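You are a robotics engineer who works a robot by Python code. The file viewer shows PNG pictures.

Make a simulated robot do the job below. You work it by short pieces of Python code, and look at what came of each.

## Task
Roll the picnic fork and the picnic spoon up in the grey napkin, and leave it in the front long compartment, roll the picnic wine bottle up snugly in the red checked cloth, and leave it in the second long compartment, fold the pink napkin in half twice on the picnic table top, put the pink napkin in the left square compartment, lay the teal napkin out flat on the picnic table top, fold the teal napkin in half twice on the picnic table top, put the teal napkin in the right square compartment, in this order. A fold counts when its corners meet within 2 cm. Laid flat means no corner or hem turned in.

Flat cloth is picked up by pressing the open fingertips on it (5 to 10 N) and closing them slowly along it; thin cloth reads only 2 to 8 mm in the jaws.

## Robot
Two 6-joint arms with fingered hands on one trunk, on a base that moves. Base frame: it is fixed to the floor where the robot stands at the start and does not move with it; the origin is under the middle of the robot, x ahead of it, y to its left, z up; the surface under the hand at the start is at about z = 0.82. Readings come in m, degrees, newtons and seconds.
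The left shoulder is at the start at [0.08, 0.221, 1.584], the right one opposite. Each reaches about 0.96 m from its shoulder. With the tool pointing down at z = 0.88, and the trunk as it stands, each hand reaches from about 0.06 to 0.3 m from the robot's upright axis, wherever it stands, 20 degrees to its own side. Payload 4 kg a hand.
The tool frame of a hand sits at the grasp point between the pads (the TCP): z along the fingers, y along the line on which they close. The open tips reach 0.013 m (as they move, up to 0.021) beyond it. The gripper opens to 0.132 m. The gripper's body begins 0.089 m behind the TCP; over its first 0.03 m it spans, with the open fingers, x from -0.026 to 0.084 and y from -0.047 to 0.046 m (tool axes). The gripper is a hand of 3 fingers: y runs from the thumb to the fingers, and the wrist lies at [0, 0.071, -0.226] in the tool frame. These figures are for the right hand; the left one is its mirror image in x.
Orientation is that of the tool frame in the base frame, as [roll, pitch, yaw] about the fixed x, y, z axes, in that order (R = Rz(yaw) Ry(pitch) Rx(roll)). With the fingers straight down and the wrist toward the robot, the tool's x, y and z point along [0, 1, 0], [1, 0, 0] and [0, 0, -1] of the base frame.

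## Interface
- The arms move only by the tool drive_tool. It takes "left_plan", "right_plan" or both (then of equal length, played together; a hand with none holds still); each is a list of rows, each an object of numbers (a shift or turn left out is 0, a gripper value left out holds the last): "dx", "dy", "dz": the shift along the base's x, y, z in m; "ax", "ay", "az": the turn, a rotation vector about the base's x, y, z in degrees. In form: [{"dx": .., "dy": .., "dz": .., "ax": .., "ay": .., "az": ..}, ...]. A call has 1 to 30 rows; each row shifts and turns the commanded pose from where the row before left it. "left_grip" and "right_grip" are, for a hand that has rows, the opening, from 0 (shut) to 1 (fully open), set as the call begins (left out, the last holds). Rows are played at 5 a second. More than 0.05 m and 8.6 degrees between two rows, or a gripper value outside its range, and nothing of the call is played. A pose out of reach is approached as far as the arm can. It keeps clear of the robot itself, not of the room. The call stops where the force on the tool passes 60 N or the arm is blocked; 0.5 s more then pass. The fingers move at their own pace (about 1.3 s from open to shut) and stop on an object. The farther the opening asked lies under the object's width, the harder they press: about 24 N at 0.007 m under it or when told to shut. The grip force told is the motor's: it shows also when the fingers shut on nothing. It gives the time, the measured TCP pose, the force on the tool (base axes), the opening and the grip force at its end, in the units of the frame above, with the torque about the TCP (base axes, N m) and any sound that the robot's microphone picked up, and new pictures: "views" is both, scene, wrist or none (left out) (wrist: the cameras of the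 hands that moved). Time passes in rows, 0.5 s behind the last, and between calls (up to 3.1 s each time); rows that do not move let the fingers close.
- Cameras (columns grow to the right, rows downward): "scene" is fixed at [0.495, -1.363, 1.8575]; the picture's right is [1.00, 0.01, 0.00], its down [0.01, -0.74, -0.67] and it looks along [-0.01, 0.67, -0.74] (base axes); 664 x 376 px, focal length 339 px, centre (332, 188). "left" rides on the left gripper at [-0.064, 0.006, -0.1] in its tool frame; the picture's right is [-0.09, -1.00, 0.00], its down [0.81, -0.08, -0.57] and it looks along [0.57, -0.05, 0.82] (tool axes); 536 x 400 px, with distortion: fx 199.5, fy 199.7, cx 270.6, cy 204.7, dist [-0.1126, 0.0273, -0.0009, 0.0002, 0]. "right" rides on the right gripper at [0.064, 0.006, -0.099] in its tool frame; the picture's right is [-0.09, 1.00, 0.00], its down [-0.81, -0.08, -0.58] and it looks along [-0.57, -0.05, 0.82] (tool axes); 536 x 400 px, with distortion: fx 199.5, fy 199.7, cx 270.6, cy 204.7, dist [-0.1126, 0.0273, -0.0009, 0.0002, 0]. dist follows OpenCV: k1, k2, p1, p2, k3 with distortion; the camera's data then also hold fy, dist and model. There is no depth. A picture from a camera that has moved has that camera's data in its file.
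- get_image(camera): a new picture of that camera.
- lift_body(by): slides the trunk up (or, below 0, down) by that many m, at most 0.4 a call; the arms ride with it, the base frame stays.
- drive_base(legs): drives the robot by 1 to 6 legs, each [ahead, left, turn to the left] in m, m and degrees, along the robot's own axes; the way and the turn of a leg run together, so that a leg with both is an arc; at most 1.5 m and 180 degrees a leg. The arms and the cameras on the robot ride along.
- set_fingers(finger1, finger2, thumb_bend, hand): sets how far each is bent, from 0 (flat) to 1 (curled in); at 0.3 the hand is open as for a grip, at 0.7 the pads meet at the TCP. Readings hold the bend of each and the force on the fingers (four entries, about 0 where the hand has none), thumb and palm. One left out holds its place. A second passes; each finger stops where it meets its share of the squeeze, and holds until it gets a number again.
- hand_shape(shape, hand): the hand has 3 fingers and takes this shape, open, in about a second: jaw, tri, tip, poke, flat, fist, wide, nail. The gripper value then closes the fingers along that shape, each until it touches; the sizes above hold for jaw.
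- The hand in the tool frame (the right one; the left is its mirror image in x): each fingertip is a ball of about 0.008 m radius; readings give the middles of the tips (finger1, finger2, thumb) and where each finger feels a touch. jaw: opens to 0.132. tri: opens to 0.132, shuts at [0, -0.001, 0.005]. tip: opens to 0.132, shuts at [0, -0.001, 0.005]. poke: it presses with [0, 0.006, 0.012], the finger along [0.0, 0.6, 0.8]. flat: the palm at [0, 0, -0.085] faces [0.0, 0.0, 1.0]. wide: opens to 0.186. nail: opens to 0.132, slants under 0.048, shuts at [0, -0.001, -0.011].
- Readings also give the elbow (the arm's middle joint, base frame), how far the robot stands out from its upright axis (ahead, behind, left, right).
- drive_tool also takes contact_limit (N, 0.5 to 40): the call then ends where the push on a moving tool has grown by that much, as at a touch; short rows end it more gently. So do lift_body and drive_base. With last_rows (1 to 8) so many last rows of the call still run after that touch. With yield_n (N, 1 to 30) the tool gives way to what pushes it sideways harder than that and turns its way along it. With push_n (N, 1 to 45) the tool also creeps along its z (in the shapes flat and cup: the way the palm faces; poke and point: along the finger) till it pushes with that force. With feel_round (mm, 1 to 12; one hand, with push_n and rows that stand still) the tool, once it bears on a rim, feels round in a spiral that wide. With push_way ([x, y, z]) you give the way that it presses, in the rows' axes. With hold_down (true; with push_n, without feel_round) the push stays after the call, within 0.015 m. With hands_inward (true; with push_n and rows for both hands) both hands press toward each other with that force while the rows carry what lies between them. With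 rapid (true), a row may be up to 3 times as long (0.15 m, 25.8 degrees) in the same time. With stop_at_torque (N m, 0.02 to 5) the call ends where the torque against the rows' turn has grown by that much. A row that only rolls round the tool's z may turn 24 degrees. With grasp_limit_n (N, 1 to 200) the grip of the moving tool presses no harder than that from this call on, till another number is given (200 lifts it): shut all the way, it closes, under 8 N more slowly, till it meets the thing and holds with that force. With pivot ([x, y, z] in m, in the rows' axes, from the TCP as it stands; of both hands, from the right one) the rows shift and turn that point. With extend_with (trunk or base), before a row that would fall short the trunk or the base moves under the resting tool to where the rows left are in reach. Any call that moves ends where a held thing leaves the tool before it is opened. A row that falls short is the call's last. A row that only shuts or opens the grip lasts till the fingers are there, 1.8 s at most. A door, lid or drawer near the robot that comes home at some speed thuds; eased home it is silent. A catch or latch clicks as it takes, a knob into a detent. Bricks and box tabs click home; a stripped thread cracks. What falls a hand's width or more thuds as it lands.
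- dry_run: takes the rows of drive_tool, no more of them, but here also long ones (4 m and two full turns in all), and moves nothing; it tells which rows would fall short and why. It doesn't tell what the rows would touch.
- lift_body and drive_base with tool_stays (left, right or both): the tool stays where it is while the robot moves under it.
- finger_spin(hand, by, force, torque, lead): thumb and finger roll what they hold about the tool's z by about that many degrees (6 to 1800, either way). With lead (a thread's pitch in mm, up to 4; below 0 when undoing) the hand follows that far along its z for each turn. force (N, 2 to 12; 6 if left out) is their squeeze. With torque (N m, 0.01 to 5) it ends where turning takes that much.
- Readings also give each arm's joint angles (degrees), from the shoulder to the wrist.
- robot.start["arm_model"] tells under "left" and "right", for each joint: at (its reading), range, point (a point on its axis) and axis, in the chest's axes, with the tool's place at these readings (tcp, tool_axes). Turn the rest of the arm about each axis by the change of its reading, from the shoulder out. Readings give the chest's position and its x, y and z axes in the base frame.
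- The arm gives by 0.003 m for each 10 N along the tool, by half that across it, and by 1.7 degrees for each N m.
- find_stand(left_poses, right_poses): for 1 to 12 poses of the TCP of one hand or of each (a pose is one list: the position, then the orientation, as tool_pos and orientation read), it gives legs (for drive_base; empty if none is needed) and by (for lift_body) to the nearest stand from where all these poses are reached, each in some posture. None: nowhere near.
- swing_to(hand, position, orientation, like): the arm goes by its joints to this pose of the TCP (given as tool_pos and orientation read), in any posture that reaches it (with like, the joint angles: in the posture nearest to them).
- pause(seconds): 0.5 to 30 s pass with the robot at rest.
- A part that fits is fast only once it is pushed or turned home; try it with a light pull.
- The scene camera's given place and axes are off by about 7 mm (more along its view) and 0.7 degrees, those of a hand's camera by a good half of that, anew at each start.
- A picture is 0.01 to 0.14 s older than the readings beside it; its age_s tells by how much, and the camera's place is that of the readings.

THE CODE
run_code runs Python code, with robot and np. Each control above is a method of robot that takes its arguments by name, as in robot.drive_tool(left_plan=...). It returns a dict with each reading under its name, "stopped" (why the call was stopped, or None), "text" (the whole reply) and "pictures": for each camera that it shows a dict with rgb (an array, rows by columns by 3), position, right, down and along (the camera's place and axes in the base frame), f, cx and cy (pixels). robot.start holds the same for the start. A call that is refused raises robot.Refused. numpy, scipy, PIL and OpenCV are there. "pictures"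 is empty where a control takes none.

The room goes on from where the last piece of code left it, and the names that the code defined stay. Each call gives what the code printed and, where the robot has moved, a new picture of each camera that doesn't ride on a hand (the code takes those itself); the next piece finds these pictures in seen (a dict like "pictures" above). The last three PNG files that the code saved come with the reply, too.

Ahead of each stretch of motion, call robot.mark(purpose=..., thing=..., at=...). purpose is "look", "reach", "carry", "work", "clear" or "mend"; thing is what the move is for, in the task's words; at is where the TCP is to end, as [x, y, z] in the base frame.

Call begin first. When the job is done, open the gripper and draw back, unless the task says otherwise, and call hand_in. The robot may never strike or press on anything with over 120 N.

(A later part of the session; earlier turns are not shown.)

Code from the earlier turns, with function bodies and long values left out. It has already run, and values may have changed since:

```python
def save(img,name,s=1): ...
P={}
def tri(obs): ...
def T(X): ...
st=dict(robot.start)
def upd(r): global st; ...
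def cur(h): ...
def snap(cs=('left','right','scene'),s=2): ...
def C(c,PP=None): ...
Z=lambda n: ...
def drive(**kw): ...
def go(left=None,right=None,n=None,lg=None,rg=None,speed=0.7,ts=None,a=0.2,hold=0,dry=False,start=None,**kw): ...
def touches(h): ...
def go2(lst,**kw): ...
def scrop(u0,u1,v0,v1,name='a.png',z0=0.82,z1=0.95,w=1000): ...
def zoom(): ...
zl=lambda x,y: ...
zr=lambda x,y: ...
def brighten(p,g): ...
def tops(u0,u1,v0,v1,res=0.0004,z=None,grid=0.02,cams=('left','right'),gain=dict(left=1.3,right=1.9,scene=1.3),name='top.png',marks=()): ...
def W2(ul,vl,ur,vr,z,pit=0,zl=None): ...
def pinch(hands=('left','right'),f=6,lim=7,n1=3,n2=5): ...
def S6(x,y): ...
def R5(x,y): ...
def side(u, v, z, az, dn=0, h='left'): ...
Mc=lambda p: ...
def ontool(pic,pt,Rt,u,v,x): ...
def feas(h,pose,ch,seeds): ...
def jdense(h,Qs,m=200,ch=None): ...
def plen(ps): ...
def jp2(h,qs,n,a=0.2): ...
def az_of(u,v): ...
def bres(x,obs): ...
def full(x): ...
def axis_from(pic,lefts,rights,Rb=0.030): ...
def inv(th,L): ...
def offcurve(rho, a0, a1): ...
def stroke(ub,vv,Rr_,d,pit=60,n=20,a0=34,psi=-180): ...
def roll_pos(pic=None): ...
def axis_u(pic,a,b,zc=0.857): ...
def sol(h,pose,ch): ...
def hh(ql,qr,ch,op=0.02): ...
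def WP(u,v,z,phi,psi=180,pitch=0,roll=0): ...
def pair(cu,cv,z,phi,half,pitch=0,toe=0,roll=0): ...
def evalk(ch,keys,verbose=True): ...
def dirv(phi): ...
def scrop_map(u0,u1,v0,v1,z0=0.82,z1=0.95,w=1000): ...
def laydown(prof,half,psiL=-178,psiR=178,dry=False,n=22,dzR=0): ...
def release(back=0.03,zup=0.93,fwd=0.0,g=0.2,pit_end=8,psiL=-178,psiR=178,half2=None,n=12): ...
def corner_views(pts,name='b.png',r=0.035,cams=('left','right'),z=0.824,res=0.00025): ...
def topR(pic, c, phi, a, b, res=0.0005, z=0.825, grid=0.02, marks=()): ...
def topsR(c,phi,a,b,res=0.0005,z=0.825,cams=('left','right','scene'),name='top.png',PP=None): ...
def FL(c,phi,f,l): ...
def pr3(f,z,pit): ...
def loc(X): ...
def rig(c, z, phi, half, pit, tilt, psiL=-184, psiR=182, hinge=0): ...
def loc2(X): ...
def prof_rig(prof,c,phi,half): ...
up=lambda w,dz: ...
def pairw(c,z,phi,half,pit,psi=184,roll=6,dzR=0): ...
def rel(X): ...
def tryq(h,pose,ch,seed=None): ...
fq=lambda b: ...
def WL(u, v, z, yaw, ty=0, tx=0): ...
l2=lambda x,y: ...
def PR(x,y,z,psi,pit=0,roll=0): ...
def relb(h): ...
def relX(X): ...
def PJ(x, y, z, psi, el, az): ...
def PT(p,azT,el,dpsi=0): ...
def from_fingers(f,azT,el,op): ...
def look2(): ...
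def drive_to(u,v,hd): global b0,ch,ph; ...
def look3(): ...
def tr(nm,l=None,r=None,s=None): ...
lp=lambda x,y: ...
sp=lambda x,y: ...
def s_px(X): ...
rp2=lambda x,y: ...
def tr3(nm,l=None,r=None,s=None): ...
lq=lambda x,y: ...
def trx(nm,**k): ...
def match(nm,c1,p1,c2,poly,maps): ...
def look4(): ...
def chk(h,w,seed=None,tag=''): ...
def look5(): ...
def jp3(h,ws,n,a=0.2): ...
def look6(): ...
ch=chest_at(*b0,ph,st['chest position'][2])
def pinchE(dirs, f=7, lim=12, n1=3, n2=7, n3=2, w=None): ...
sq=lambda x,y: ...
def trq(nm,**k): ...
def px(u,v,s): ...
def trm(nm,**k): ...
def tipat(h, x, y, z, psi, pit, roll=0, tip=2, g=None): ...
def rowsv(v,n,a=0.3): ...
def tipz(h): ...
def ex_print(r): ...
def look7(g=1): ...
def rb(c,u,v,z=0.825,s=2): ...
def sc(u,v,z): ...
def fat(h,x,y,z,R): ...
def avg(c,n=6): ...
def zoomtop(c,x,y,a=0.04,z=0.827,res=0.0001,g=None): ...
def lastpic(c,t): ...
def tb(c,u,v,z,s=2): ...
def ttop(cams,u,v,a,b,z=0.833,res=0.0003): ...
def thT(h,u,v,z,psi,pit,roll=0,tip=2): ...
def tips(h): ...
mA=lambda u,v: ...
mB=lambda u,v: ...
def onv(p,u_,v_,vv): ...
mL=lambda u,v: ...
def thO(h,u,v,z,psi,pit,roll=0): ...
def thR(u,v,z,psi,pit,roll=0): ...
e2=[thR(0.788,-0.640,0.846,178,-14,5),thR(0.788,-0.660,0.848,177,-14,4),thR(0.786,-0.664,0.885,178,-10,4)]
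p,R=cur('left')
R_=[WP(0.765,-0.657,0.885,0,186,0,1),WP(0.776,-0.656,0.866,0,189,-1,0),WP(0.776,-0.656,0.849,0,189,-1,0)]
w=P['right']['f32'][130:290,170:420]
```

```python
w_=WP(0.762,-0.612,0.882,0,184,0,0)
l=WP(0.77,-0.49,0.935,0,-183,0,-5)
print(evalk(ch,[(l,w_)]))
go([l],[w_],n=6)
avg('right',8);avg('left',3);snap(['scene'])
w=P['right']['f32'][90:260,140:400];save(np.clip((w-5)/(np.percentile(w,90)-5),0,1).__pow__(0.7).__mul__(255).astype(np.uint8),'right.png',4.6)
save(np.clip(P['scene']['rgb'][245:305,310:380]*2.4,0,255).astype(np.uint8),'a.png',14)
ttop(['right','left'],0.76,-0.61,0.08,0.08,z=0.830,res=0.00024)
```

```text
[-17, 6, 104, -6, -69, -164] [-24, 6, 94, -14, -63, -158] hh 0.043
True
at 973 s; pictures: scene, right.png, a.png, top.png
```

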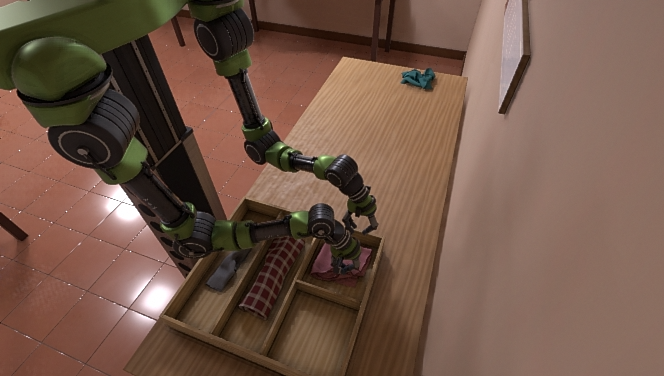

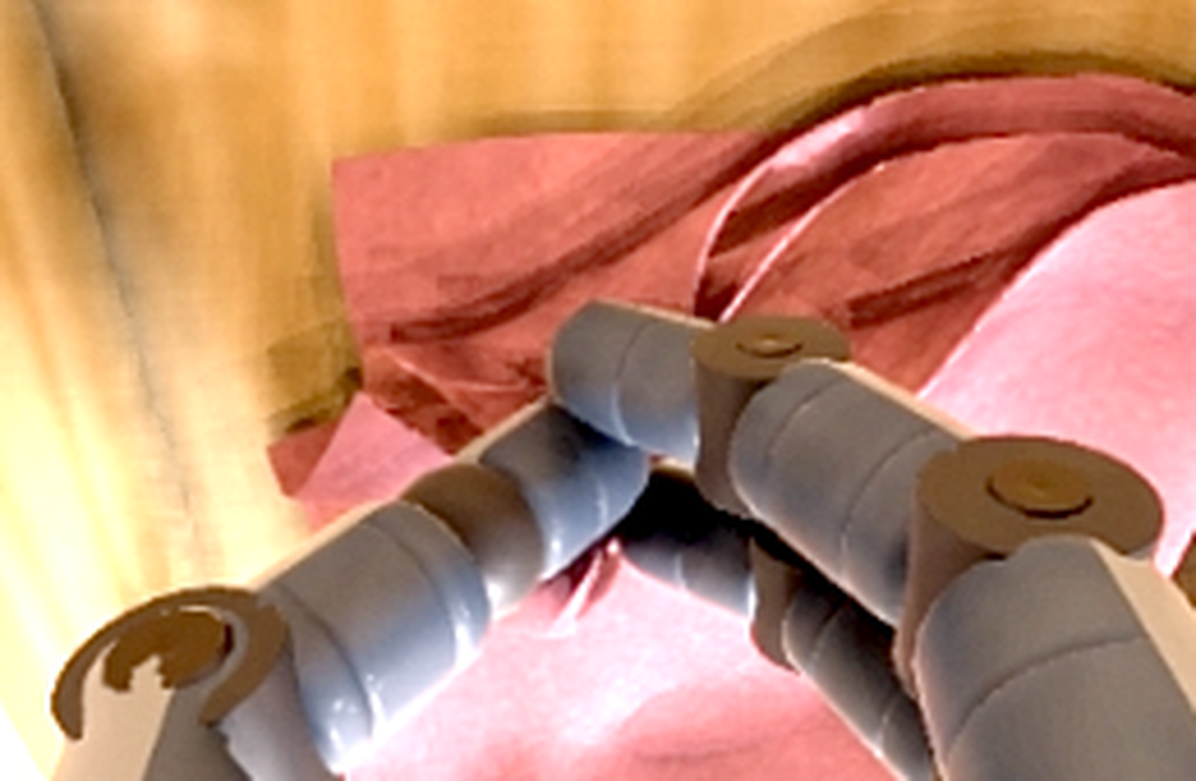

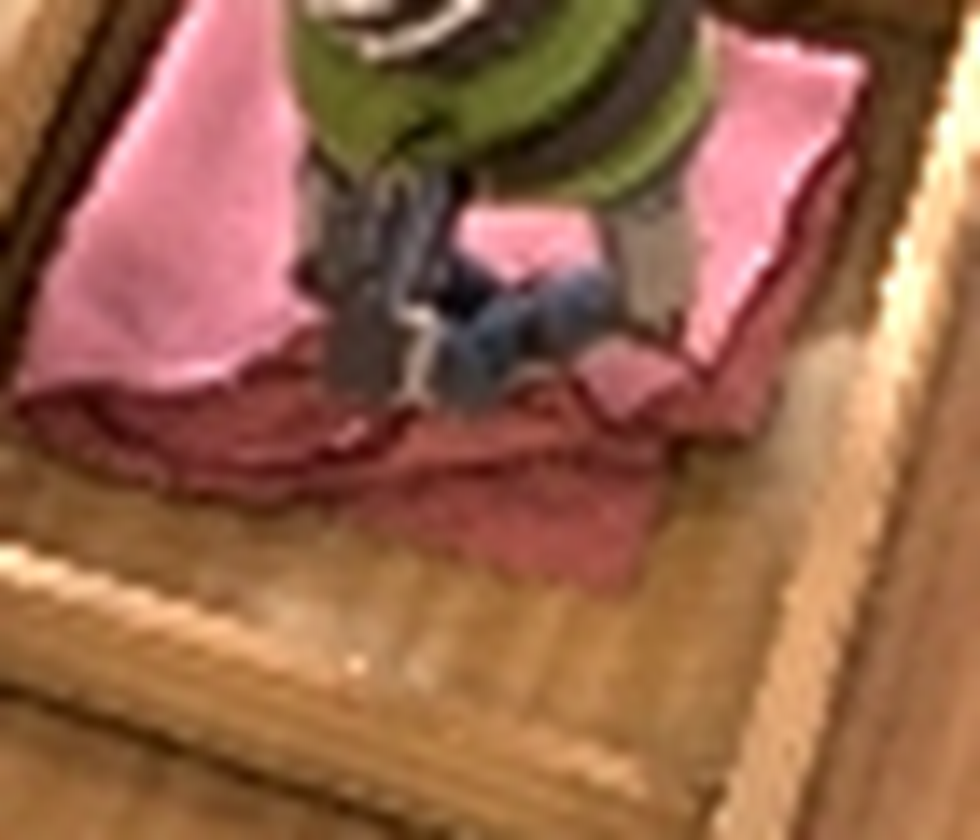

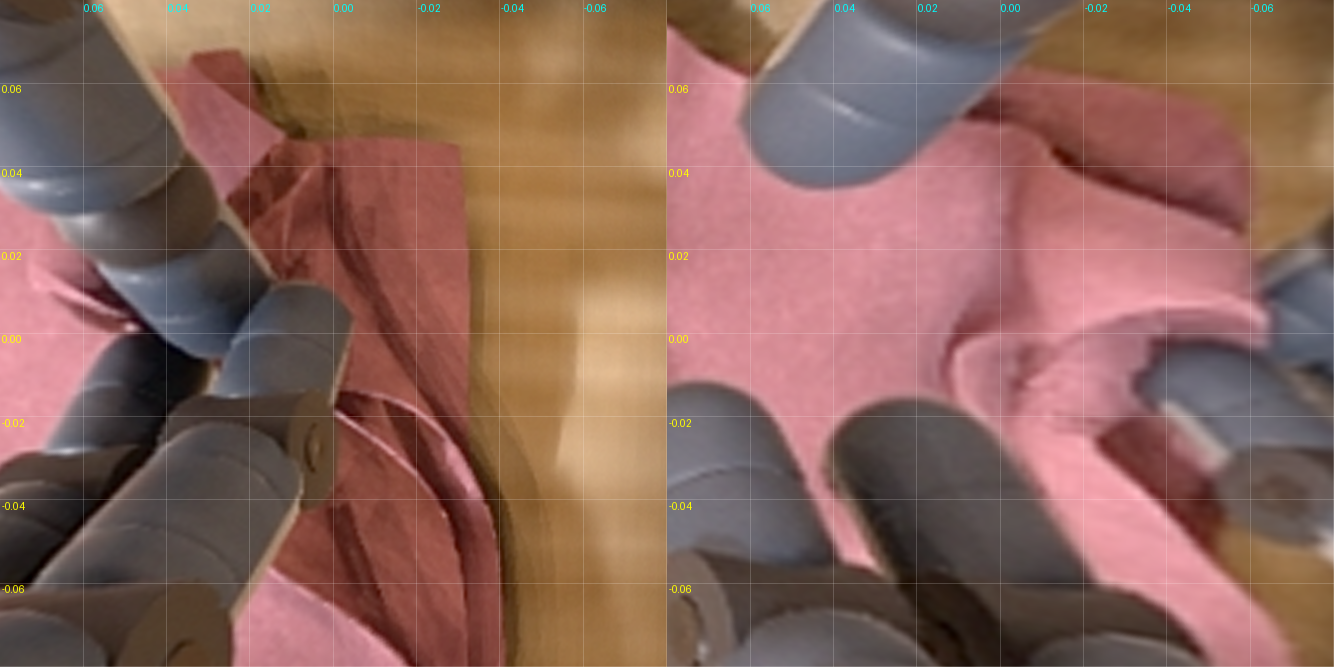

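```python
mR=lambda u,v:(140+(u+.5)/4.6-.5,90+(v+.5)/4.6-.5);mS=lambda u,v:(310+(u+.5)/14-.5,245+(v+.5)/14-.5)
for n_,a,b in[('K1',(333,160),(628,592)),('A4?',(360,393),(622,418)),('S2?',(268,445),(752,435)),('Kb?',(378,350),(655,455))]:
    X,e=tri([(C('right'),*mR(*a)),(C('scene'),*mS(*b))]);print(n_,T(X).round(4),np.round(e,4))
w=P['right']['f32'][150:225,185:275];save(np.clip((w-5)/(np.percentile(w,90)-5),0,1).__pow__(0.8).__mul__(255).astype(np.uint8),'right.png',12)
save(np.clip((P['left']['f32'][180:300,220:340]/255.)**0.8*440,0,255).astype(np.uint8),'left.png',8)
```

```text
K1 [ 0.804 -0.641  0.834] [0.001 0.001]
A4? [ 0.794 -0.619  0.873] [0. 0.]
S2? [ 0.821 -0.597  0.845] [0.001 0.001]
Kb? [ 0.8   -0.609  0.84 ] [0.001 0.001]
at 973 s; pictures: right.png, left.png
```

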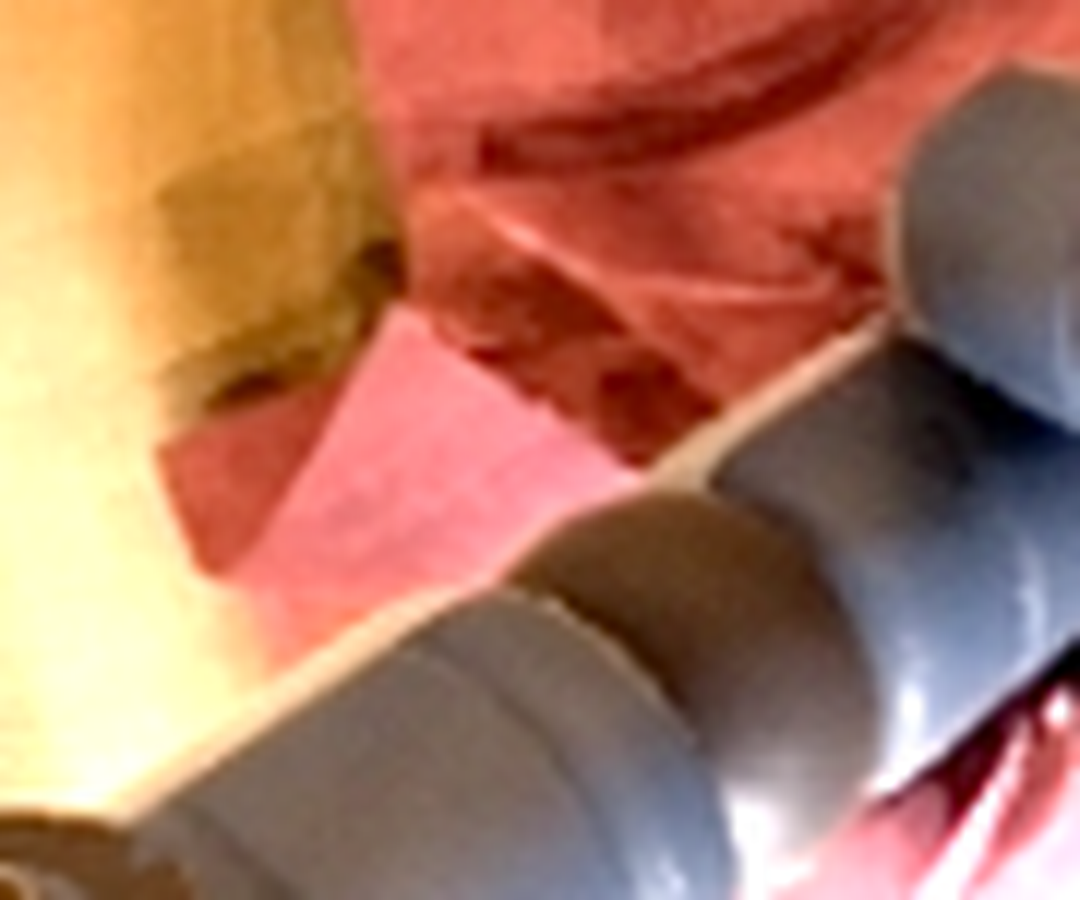

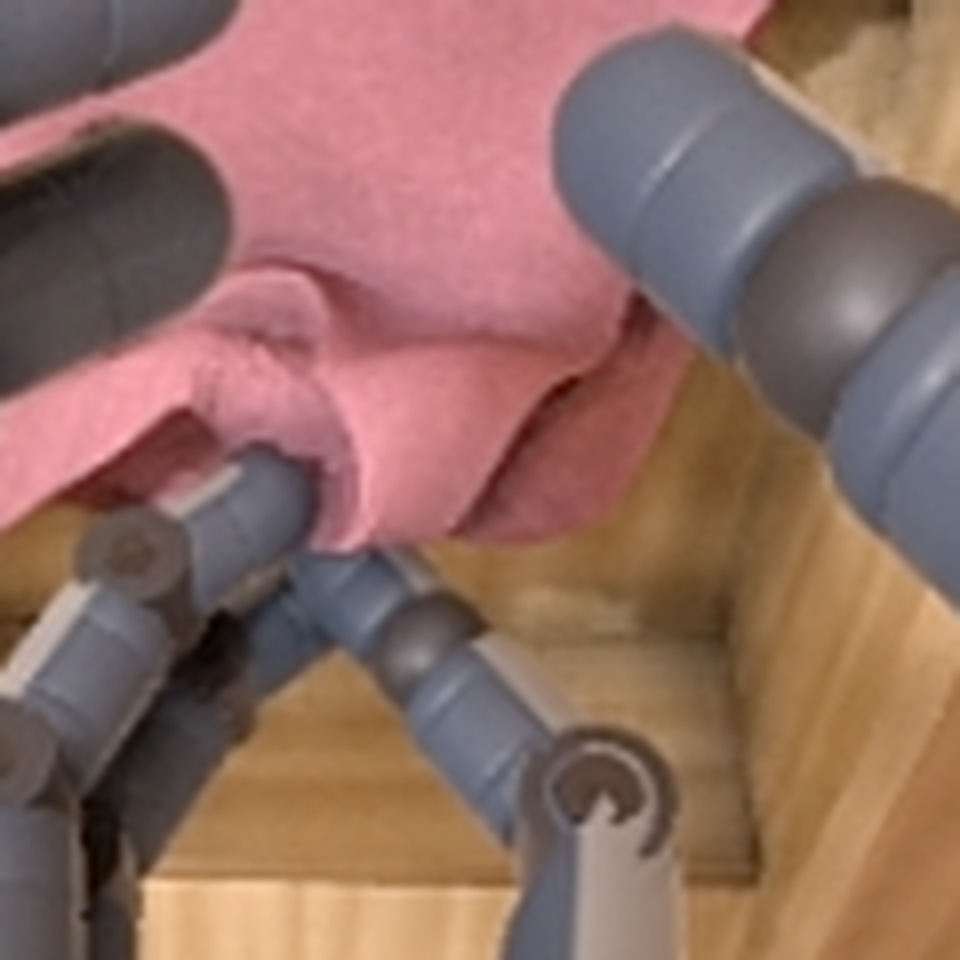

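```python
w_=WP(0.777,-0.640,0.862,0,184,0,0)
go(right=[w_],n=6)
def lk(u=0.78,v=-0.625):
    avg('right',6);avg('left',3);snap(['scene'])
    w=P['right']['f32'][100:270,130:390];save(np.clip((w-5)/(np.percentile(w,90)-5),0,1).__pow__(0.7).__mul__(255).astype(np.uint8),'right.png',4.4)
    save(np.clip(P['scene']['rgb'][245:305,310:380]*2.4,0,255).astype(np.uint8),'a.png',12)
    ttop(['right','left'],u,v,0.07,0.07,z=0.832,res=0.0002)
lk()
```

```text
at 974 s; pictures: scene, right.png, a.png, top.png
```

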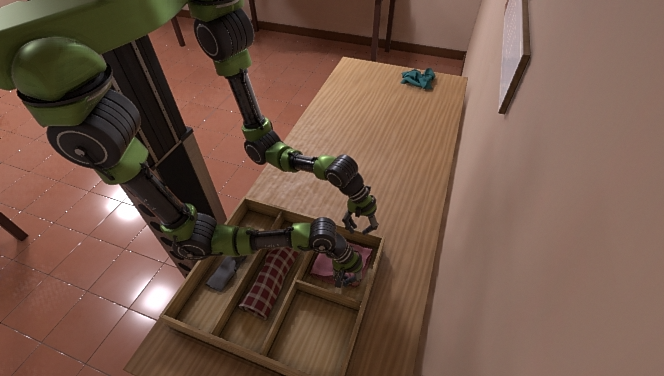

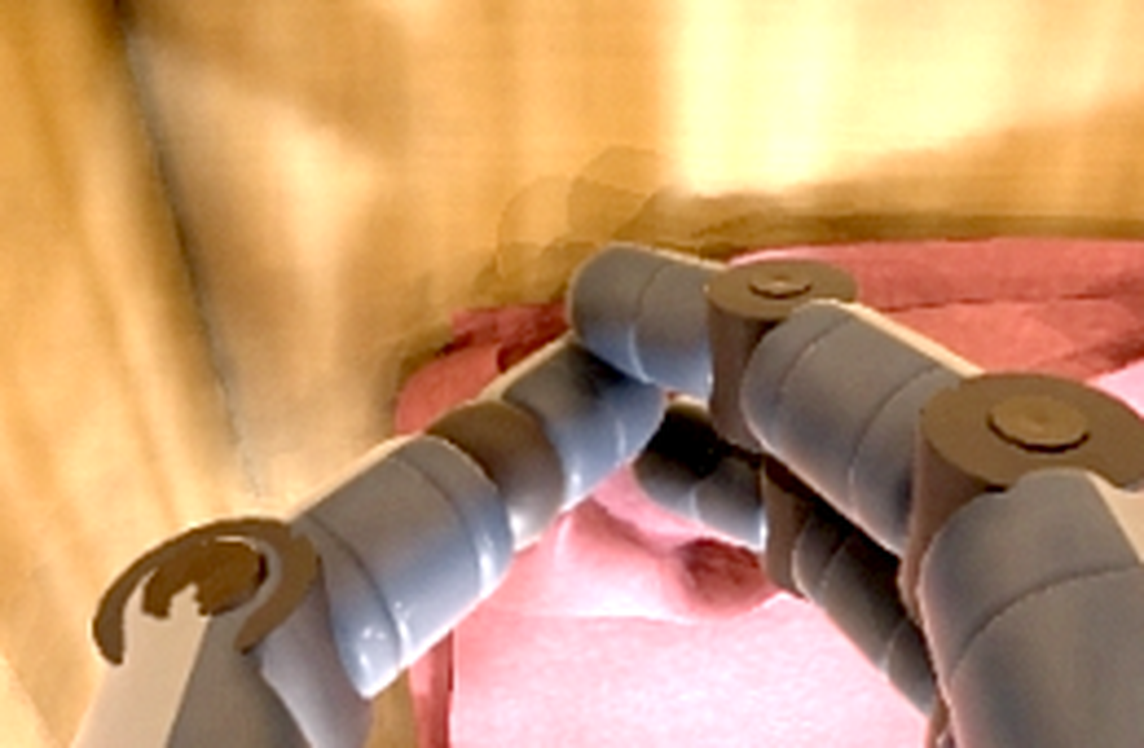

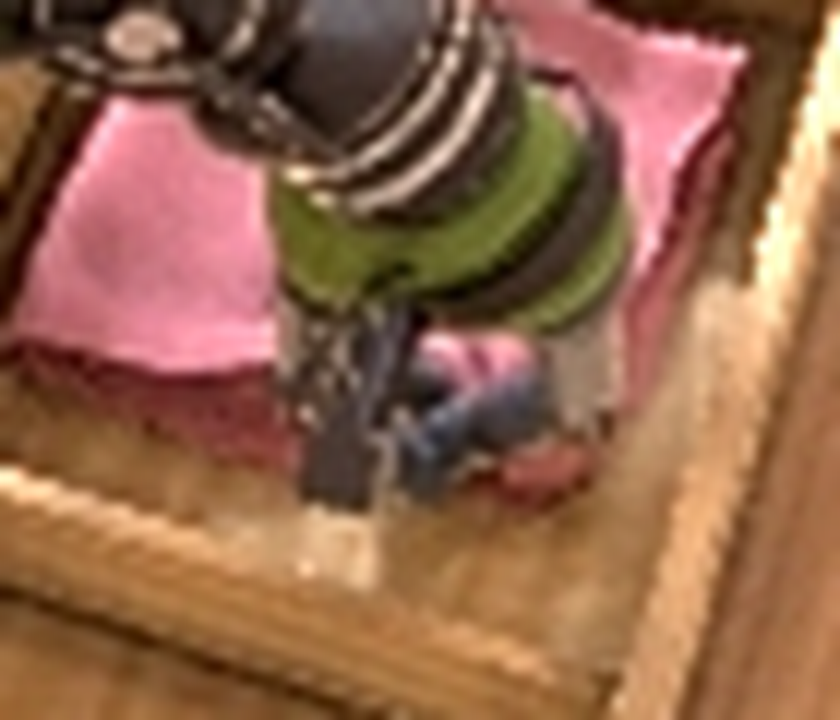

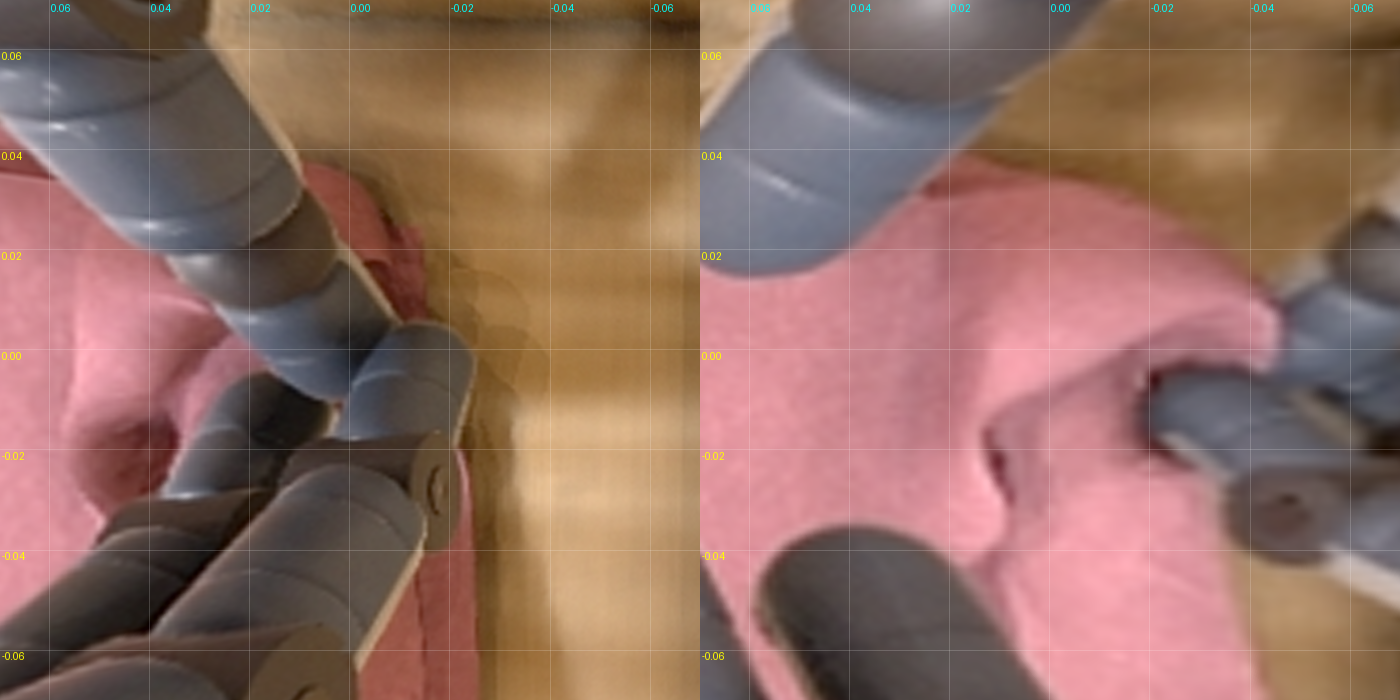

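```python
go(right=[WP(0.778,-0.648,0.872,0,184,0,0),WP(0.781,-0.660,0.868,0,184,0,0)],n=5)
lk()
```

```text
at 976 s; pictures: scene, right.png, a.png, top.png
```

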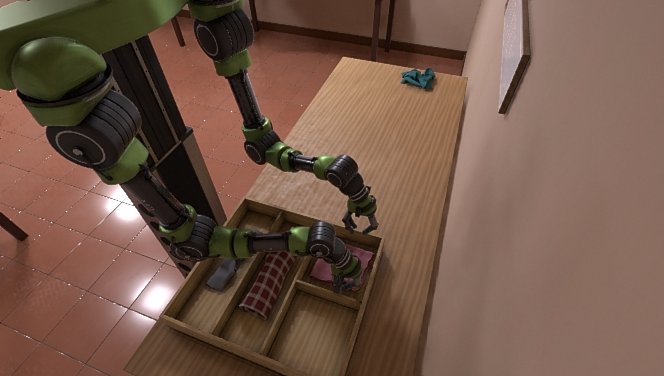

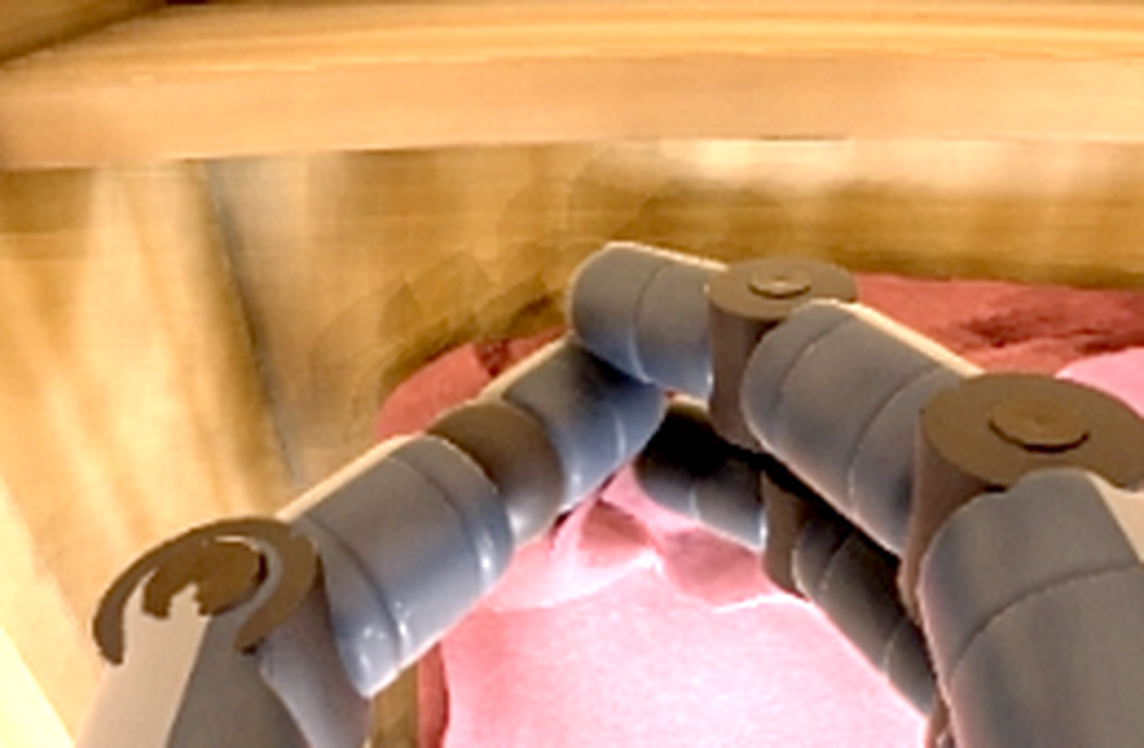

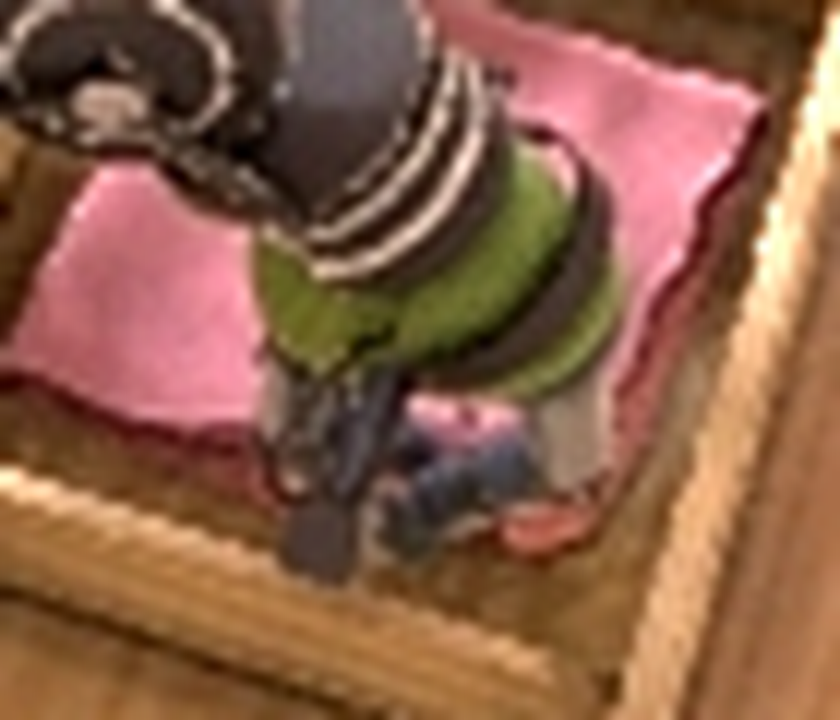

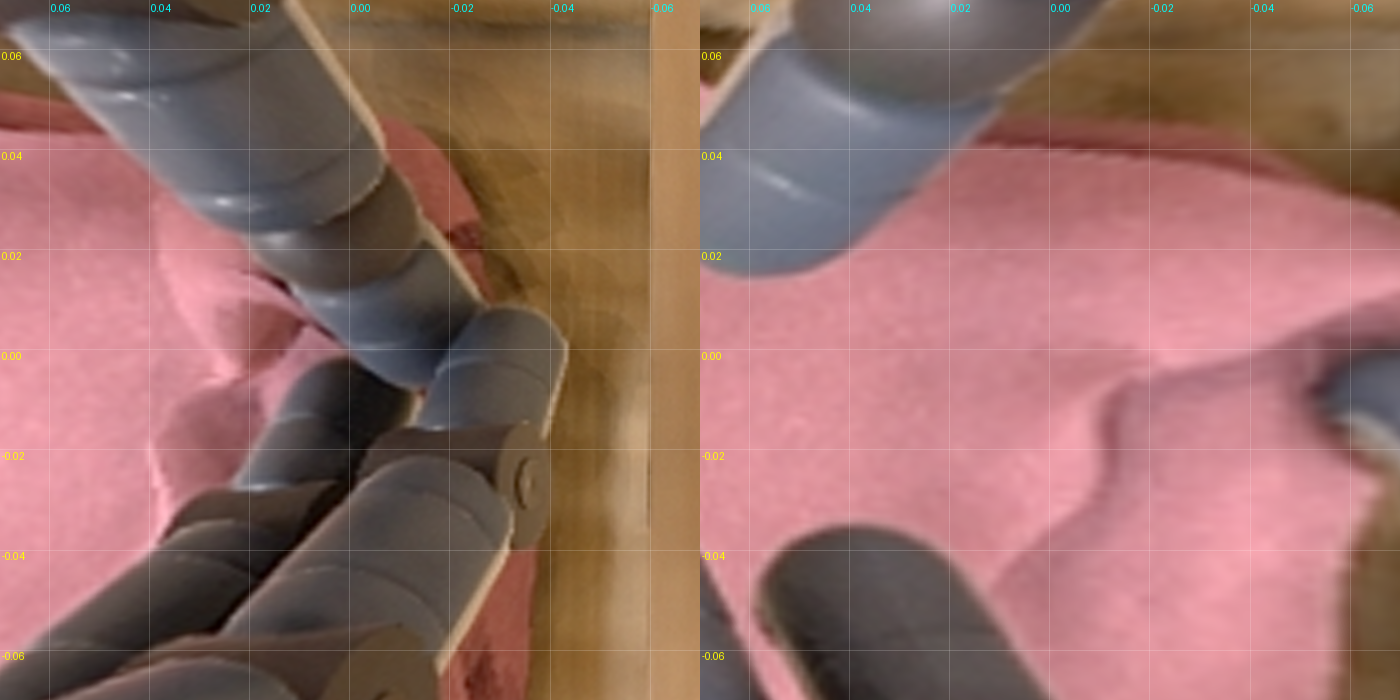

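```python
go(right=[WP(0.776,-0.653,0.856,0,184,0,0),WP(0.775,-0.650,0.849,0,184,0,0)],n=4)
go(right=[WP(0.775,-0.650,0.851,0,184,0,0),WP(0.774,-0.650,0.862,0,184,0,0),WP(0.762,-0.635,0.895,0,183,0,1)],n=8,rg=0.22,ts=[0,2,3.5,6])
lk()
```

```text
at 980 s; pictures: scene, right.png, a.png, top.png
```

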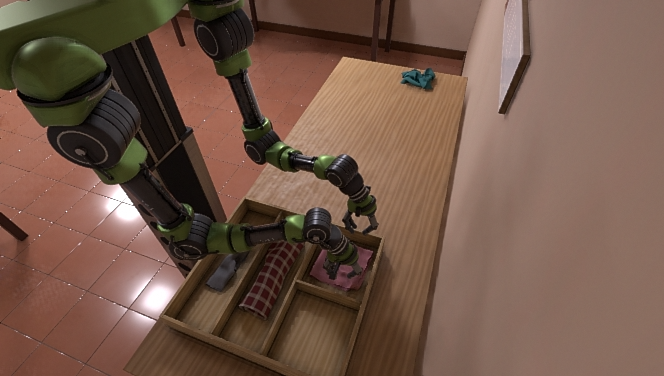

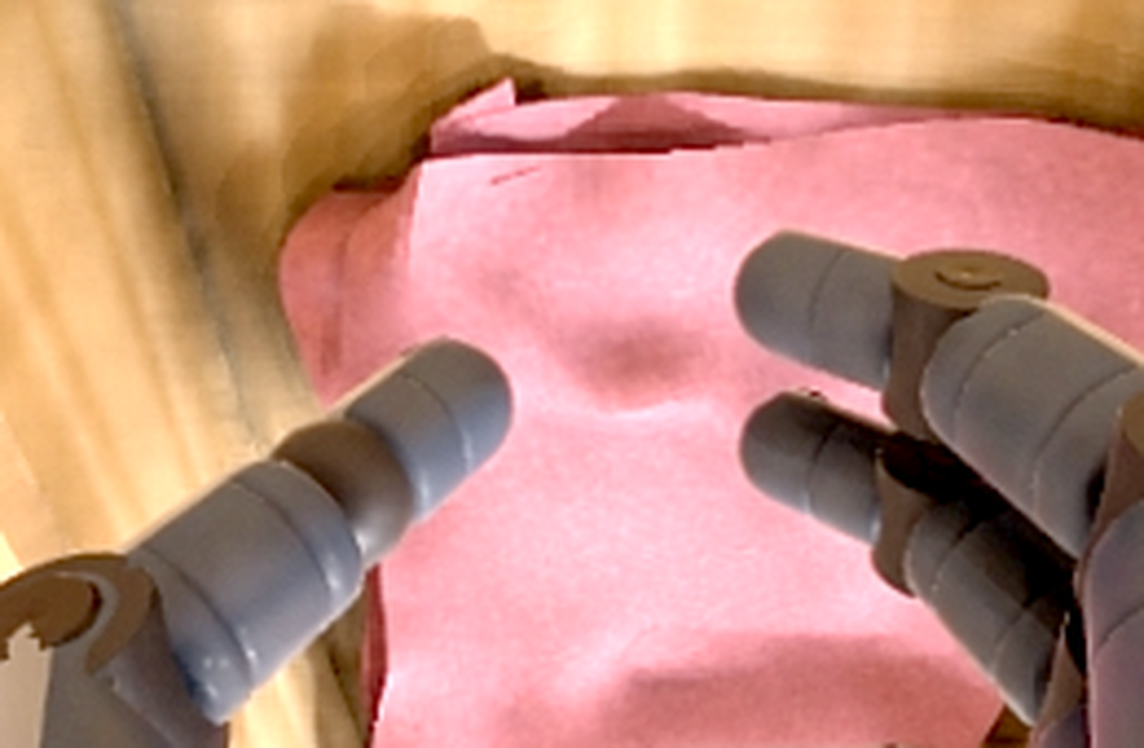

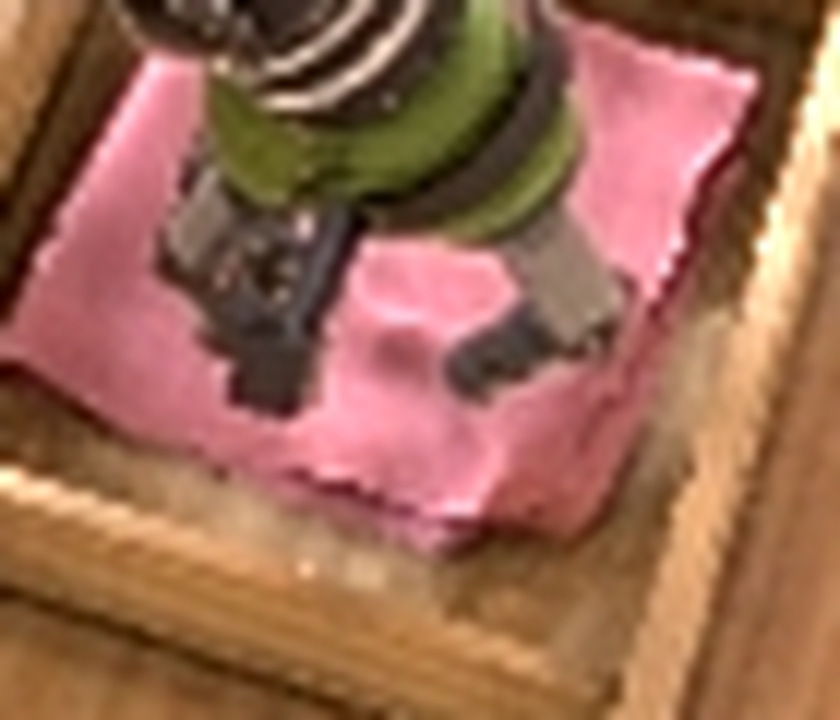

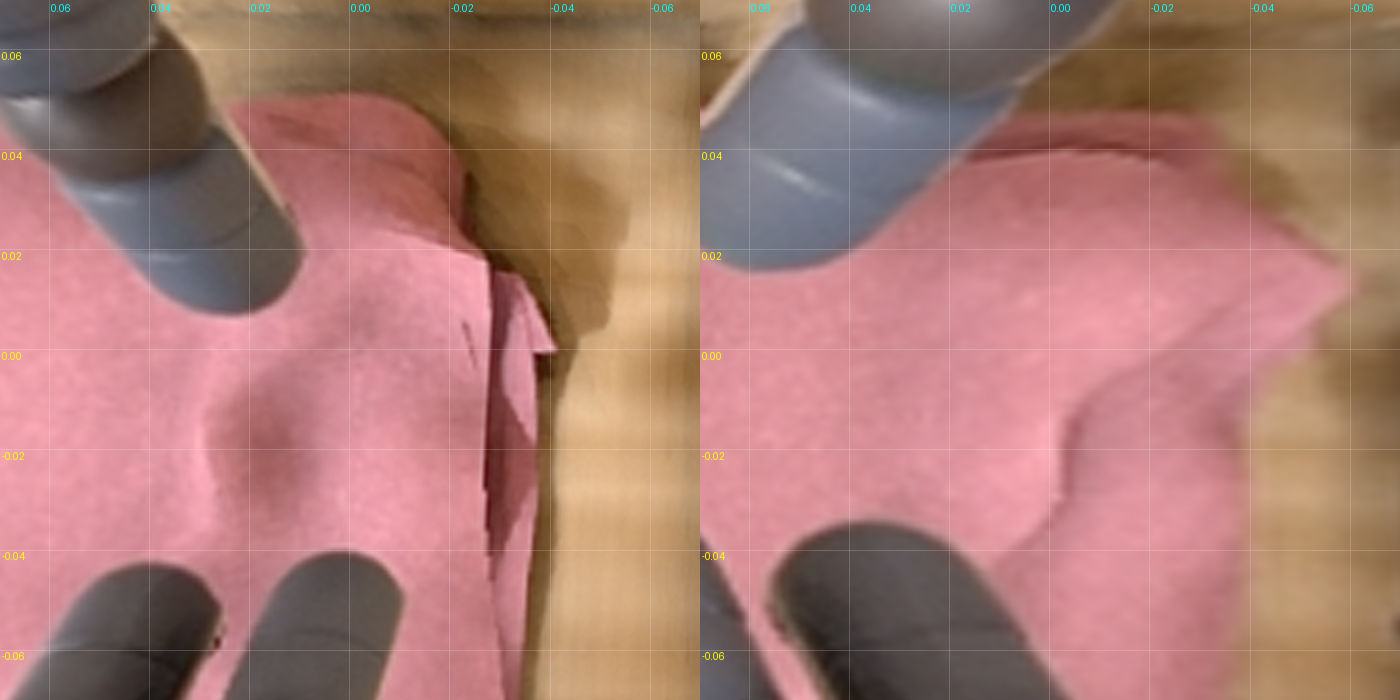

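```python
avg('right',12)
w=P['right']['f32'][105:195,185:305];save(np.clip((w-5)/(np.percentile(w,97)-5),0,1).__pow__(0.8).__mul__(255).astype(np.uint8),'right.png',9)
avg('left',8)
w=P['left']['f32'][190:280,230:330];save(np.clip((w-5)/(np.percentile(w,97)-5),0,1).__pow__(0.9).__mul__(255).astype(np.uint8),'left.png',9)
avg('scene',8)
w=P['scene']['f32'][270:300,330:368];save(np.clip((w-5)/(np.percentile(w,97)-5),0,1).__pow__(0.9).__mul__(255).astype(np.uint8),'a.png',24)
```

```text
at 980 s; pictures: right.png, left.png, a.png
```

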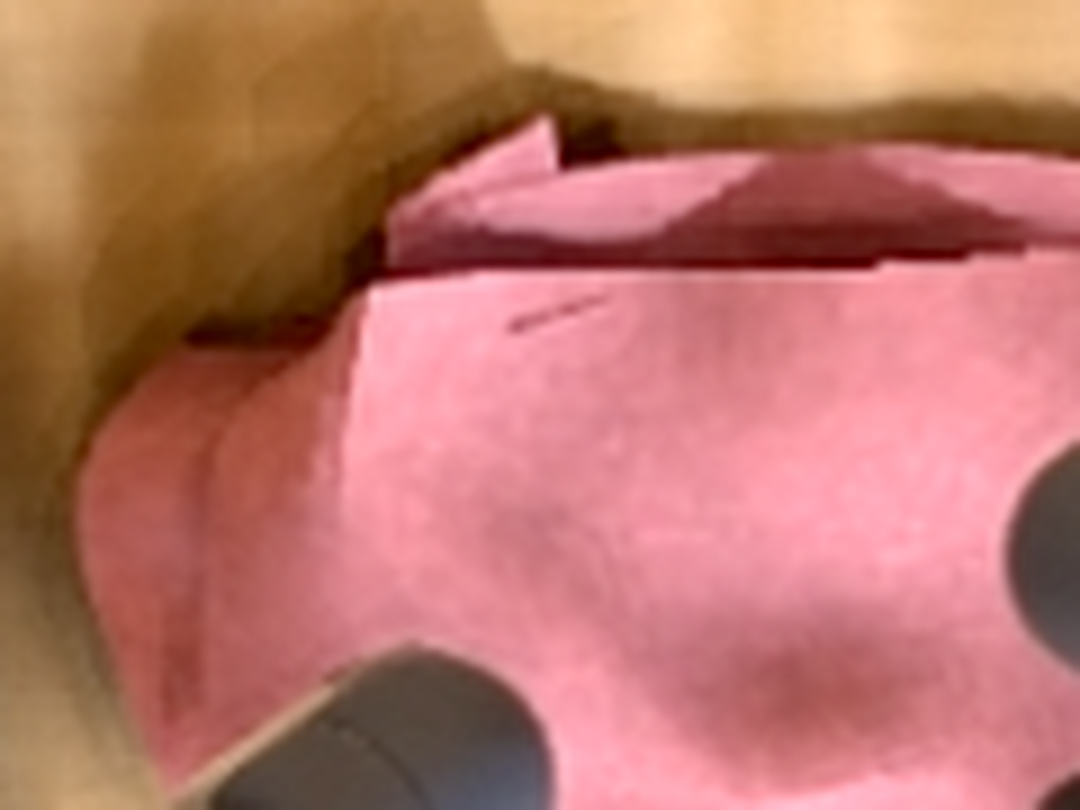

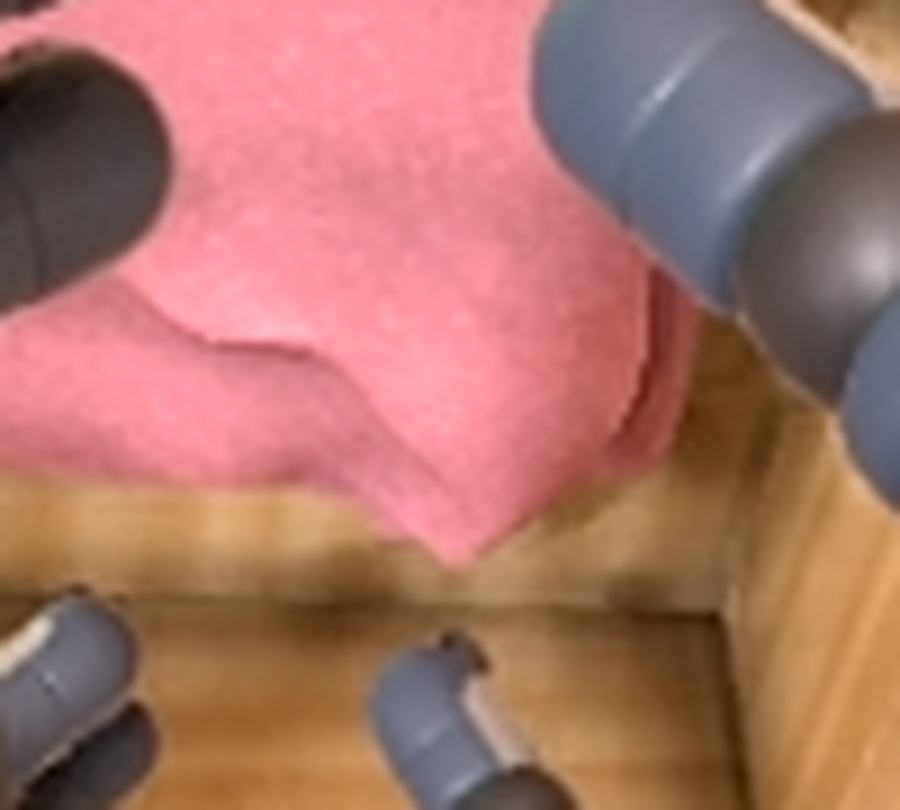

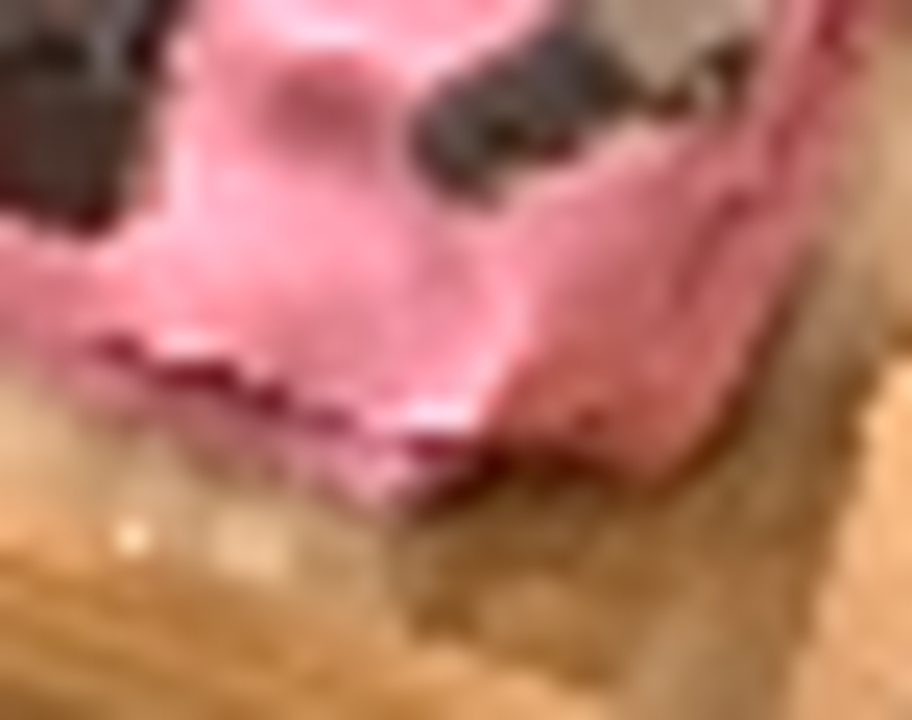

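```python
go(right=[WP(0.715,-0.662,0.885,0,176,-12,4)],n=5)
r=upd(robot.set_fingers(thumb_bend=0.32,hand='right'));tt=np.array(st['right_fingertips'][2]);print(tt,st['right_bend'])
R_=[thR(0.779,-0.6695,0.852,176,-14,4),thR(0.779,-0.6695,0.841,176,-14,4)]
robot.mark(purpose='mend',thing='pink napkin',at=thR(0.806,-0.662,0.838,176,-14,4)[0].tolist())
go(right=R_,n=5)
print(tips('right'),st['right_force'])
avg('right',6)
w=P['right']['f32'][130:250,110:270];save(np.clip((w-5)/(np.percentile(w,97)-5),0,1).__pow__(0.8).__mul__(255).astype(np.uint8),'right.png',7)
ttop(['right'],0.79,-0.65,0.04,0.04,z=0.832,res=0.0001)
```

```text
[ 0.    -0.063  0.006] [0.61, 0.61, 0.35]
[array([ 0.697, -0.677,  0.86 ]), array([ 0.698, -0.653,  0.863]), array([ 0.787, -0.671,  0.84 ])] [0.0, -0.1, -0.1]
at 985 s; pictures: scene, right.png, top.png
```

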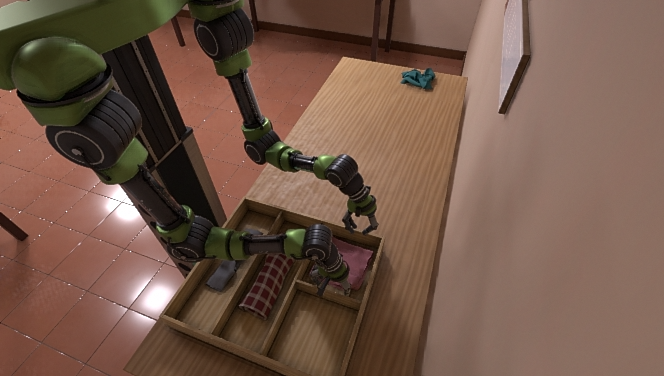

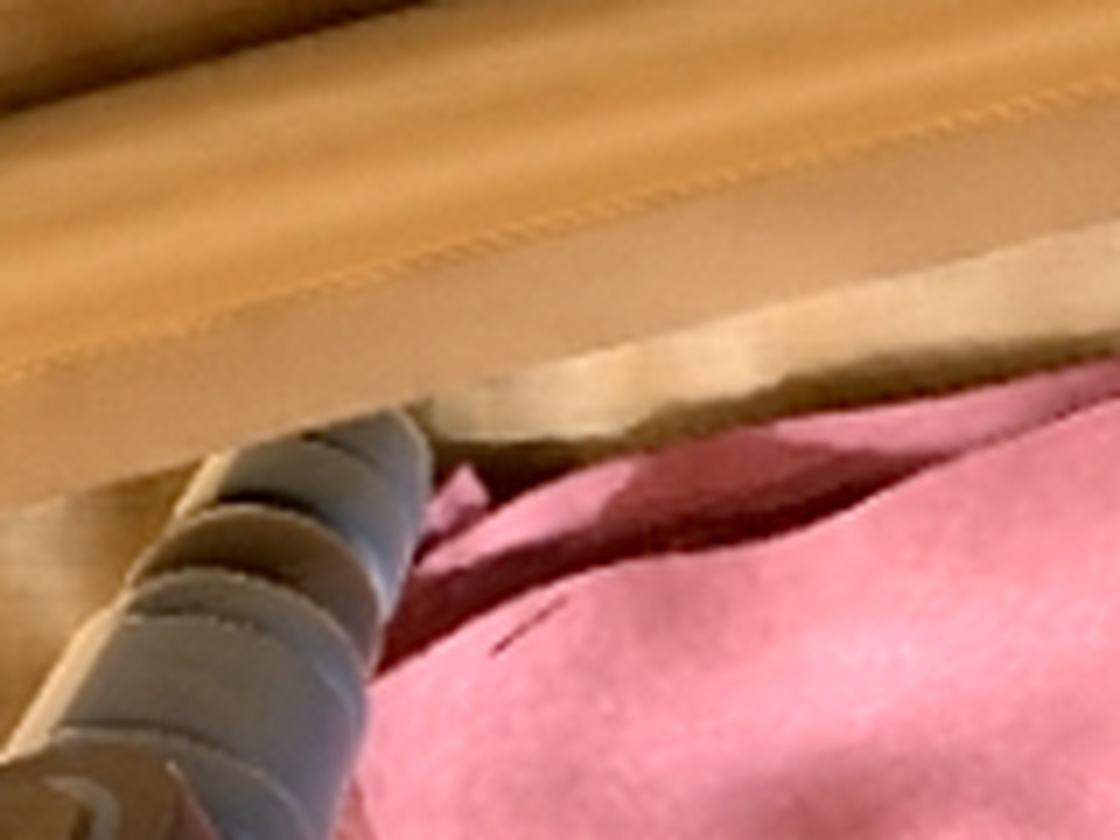

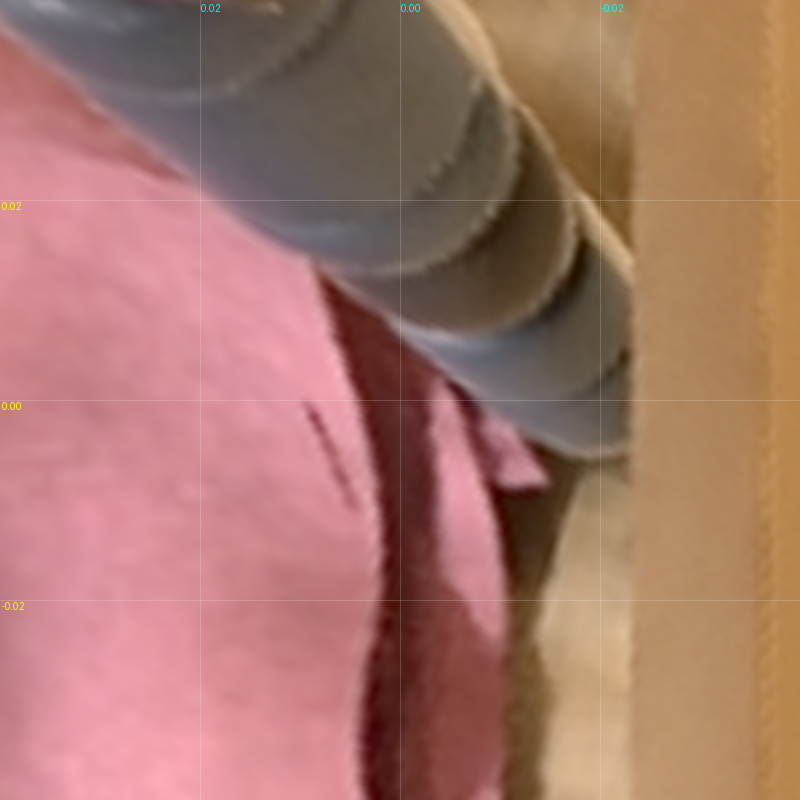

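```python
tt=np.array(st['right_fingertips'][2]);print(tt)
R_=[thR(0.779,-0.675,0.842,176,-14,4),thR(0.771,-0.671,0.8385,176,-14,4),thR(0.780,-0.668,0.8378,176,-14,4),thR(0.802,-0.664,0.8378,176,-14,4)]
go(right=R_,n=12,ts=[0,1.2,2.4,3.6,6])
print(tips('right'),st['right_force'])
avg('right',6);avg('left',3)
w=P['right']['f32'][130:250,110:270];save(np.clip((w-5)/(np.percentile(w,97)-5),0,1).__pow__(0.8).__mul__(255).astype(np.uint8),'right.png',7)
ttop(['right','left'],0.79,-0.65,0.04,0.04,z=0.832,res=0.00012)
```

```text
[ 0.001 -0.07   0.004]
[array([ 0.712, -0.669,  0.86 ]), array([ 0.713, -0.645,  0.863]), array([ 0.803, -0.662,  0.84 ])] [-1.0, 0.2, 4.4]
at 988 s; pictures: scene, right.png, top.png
```

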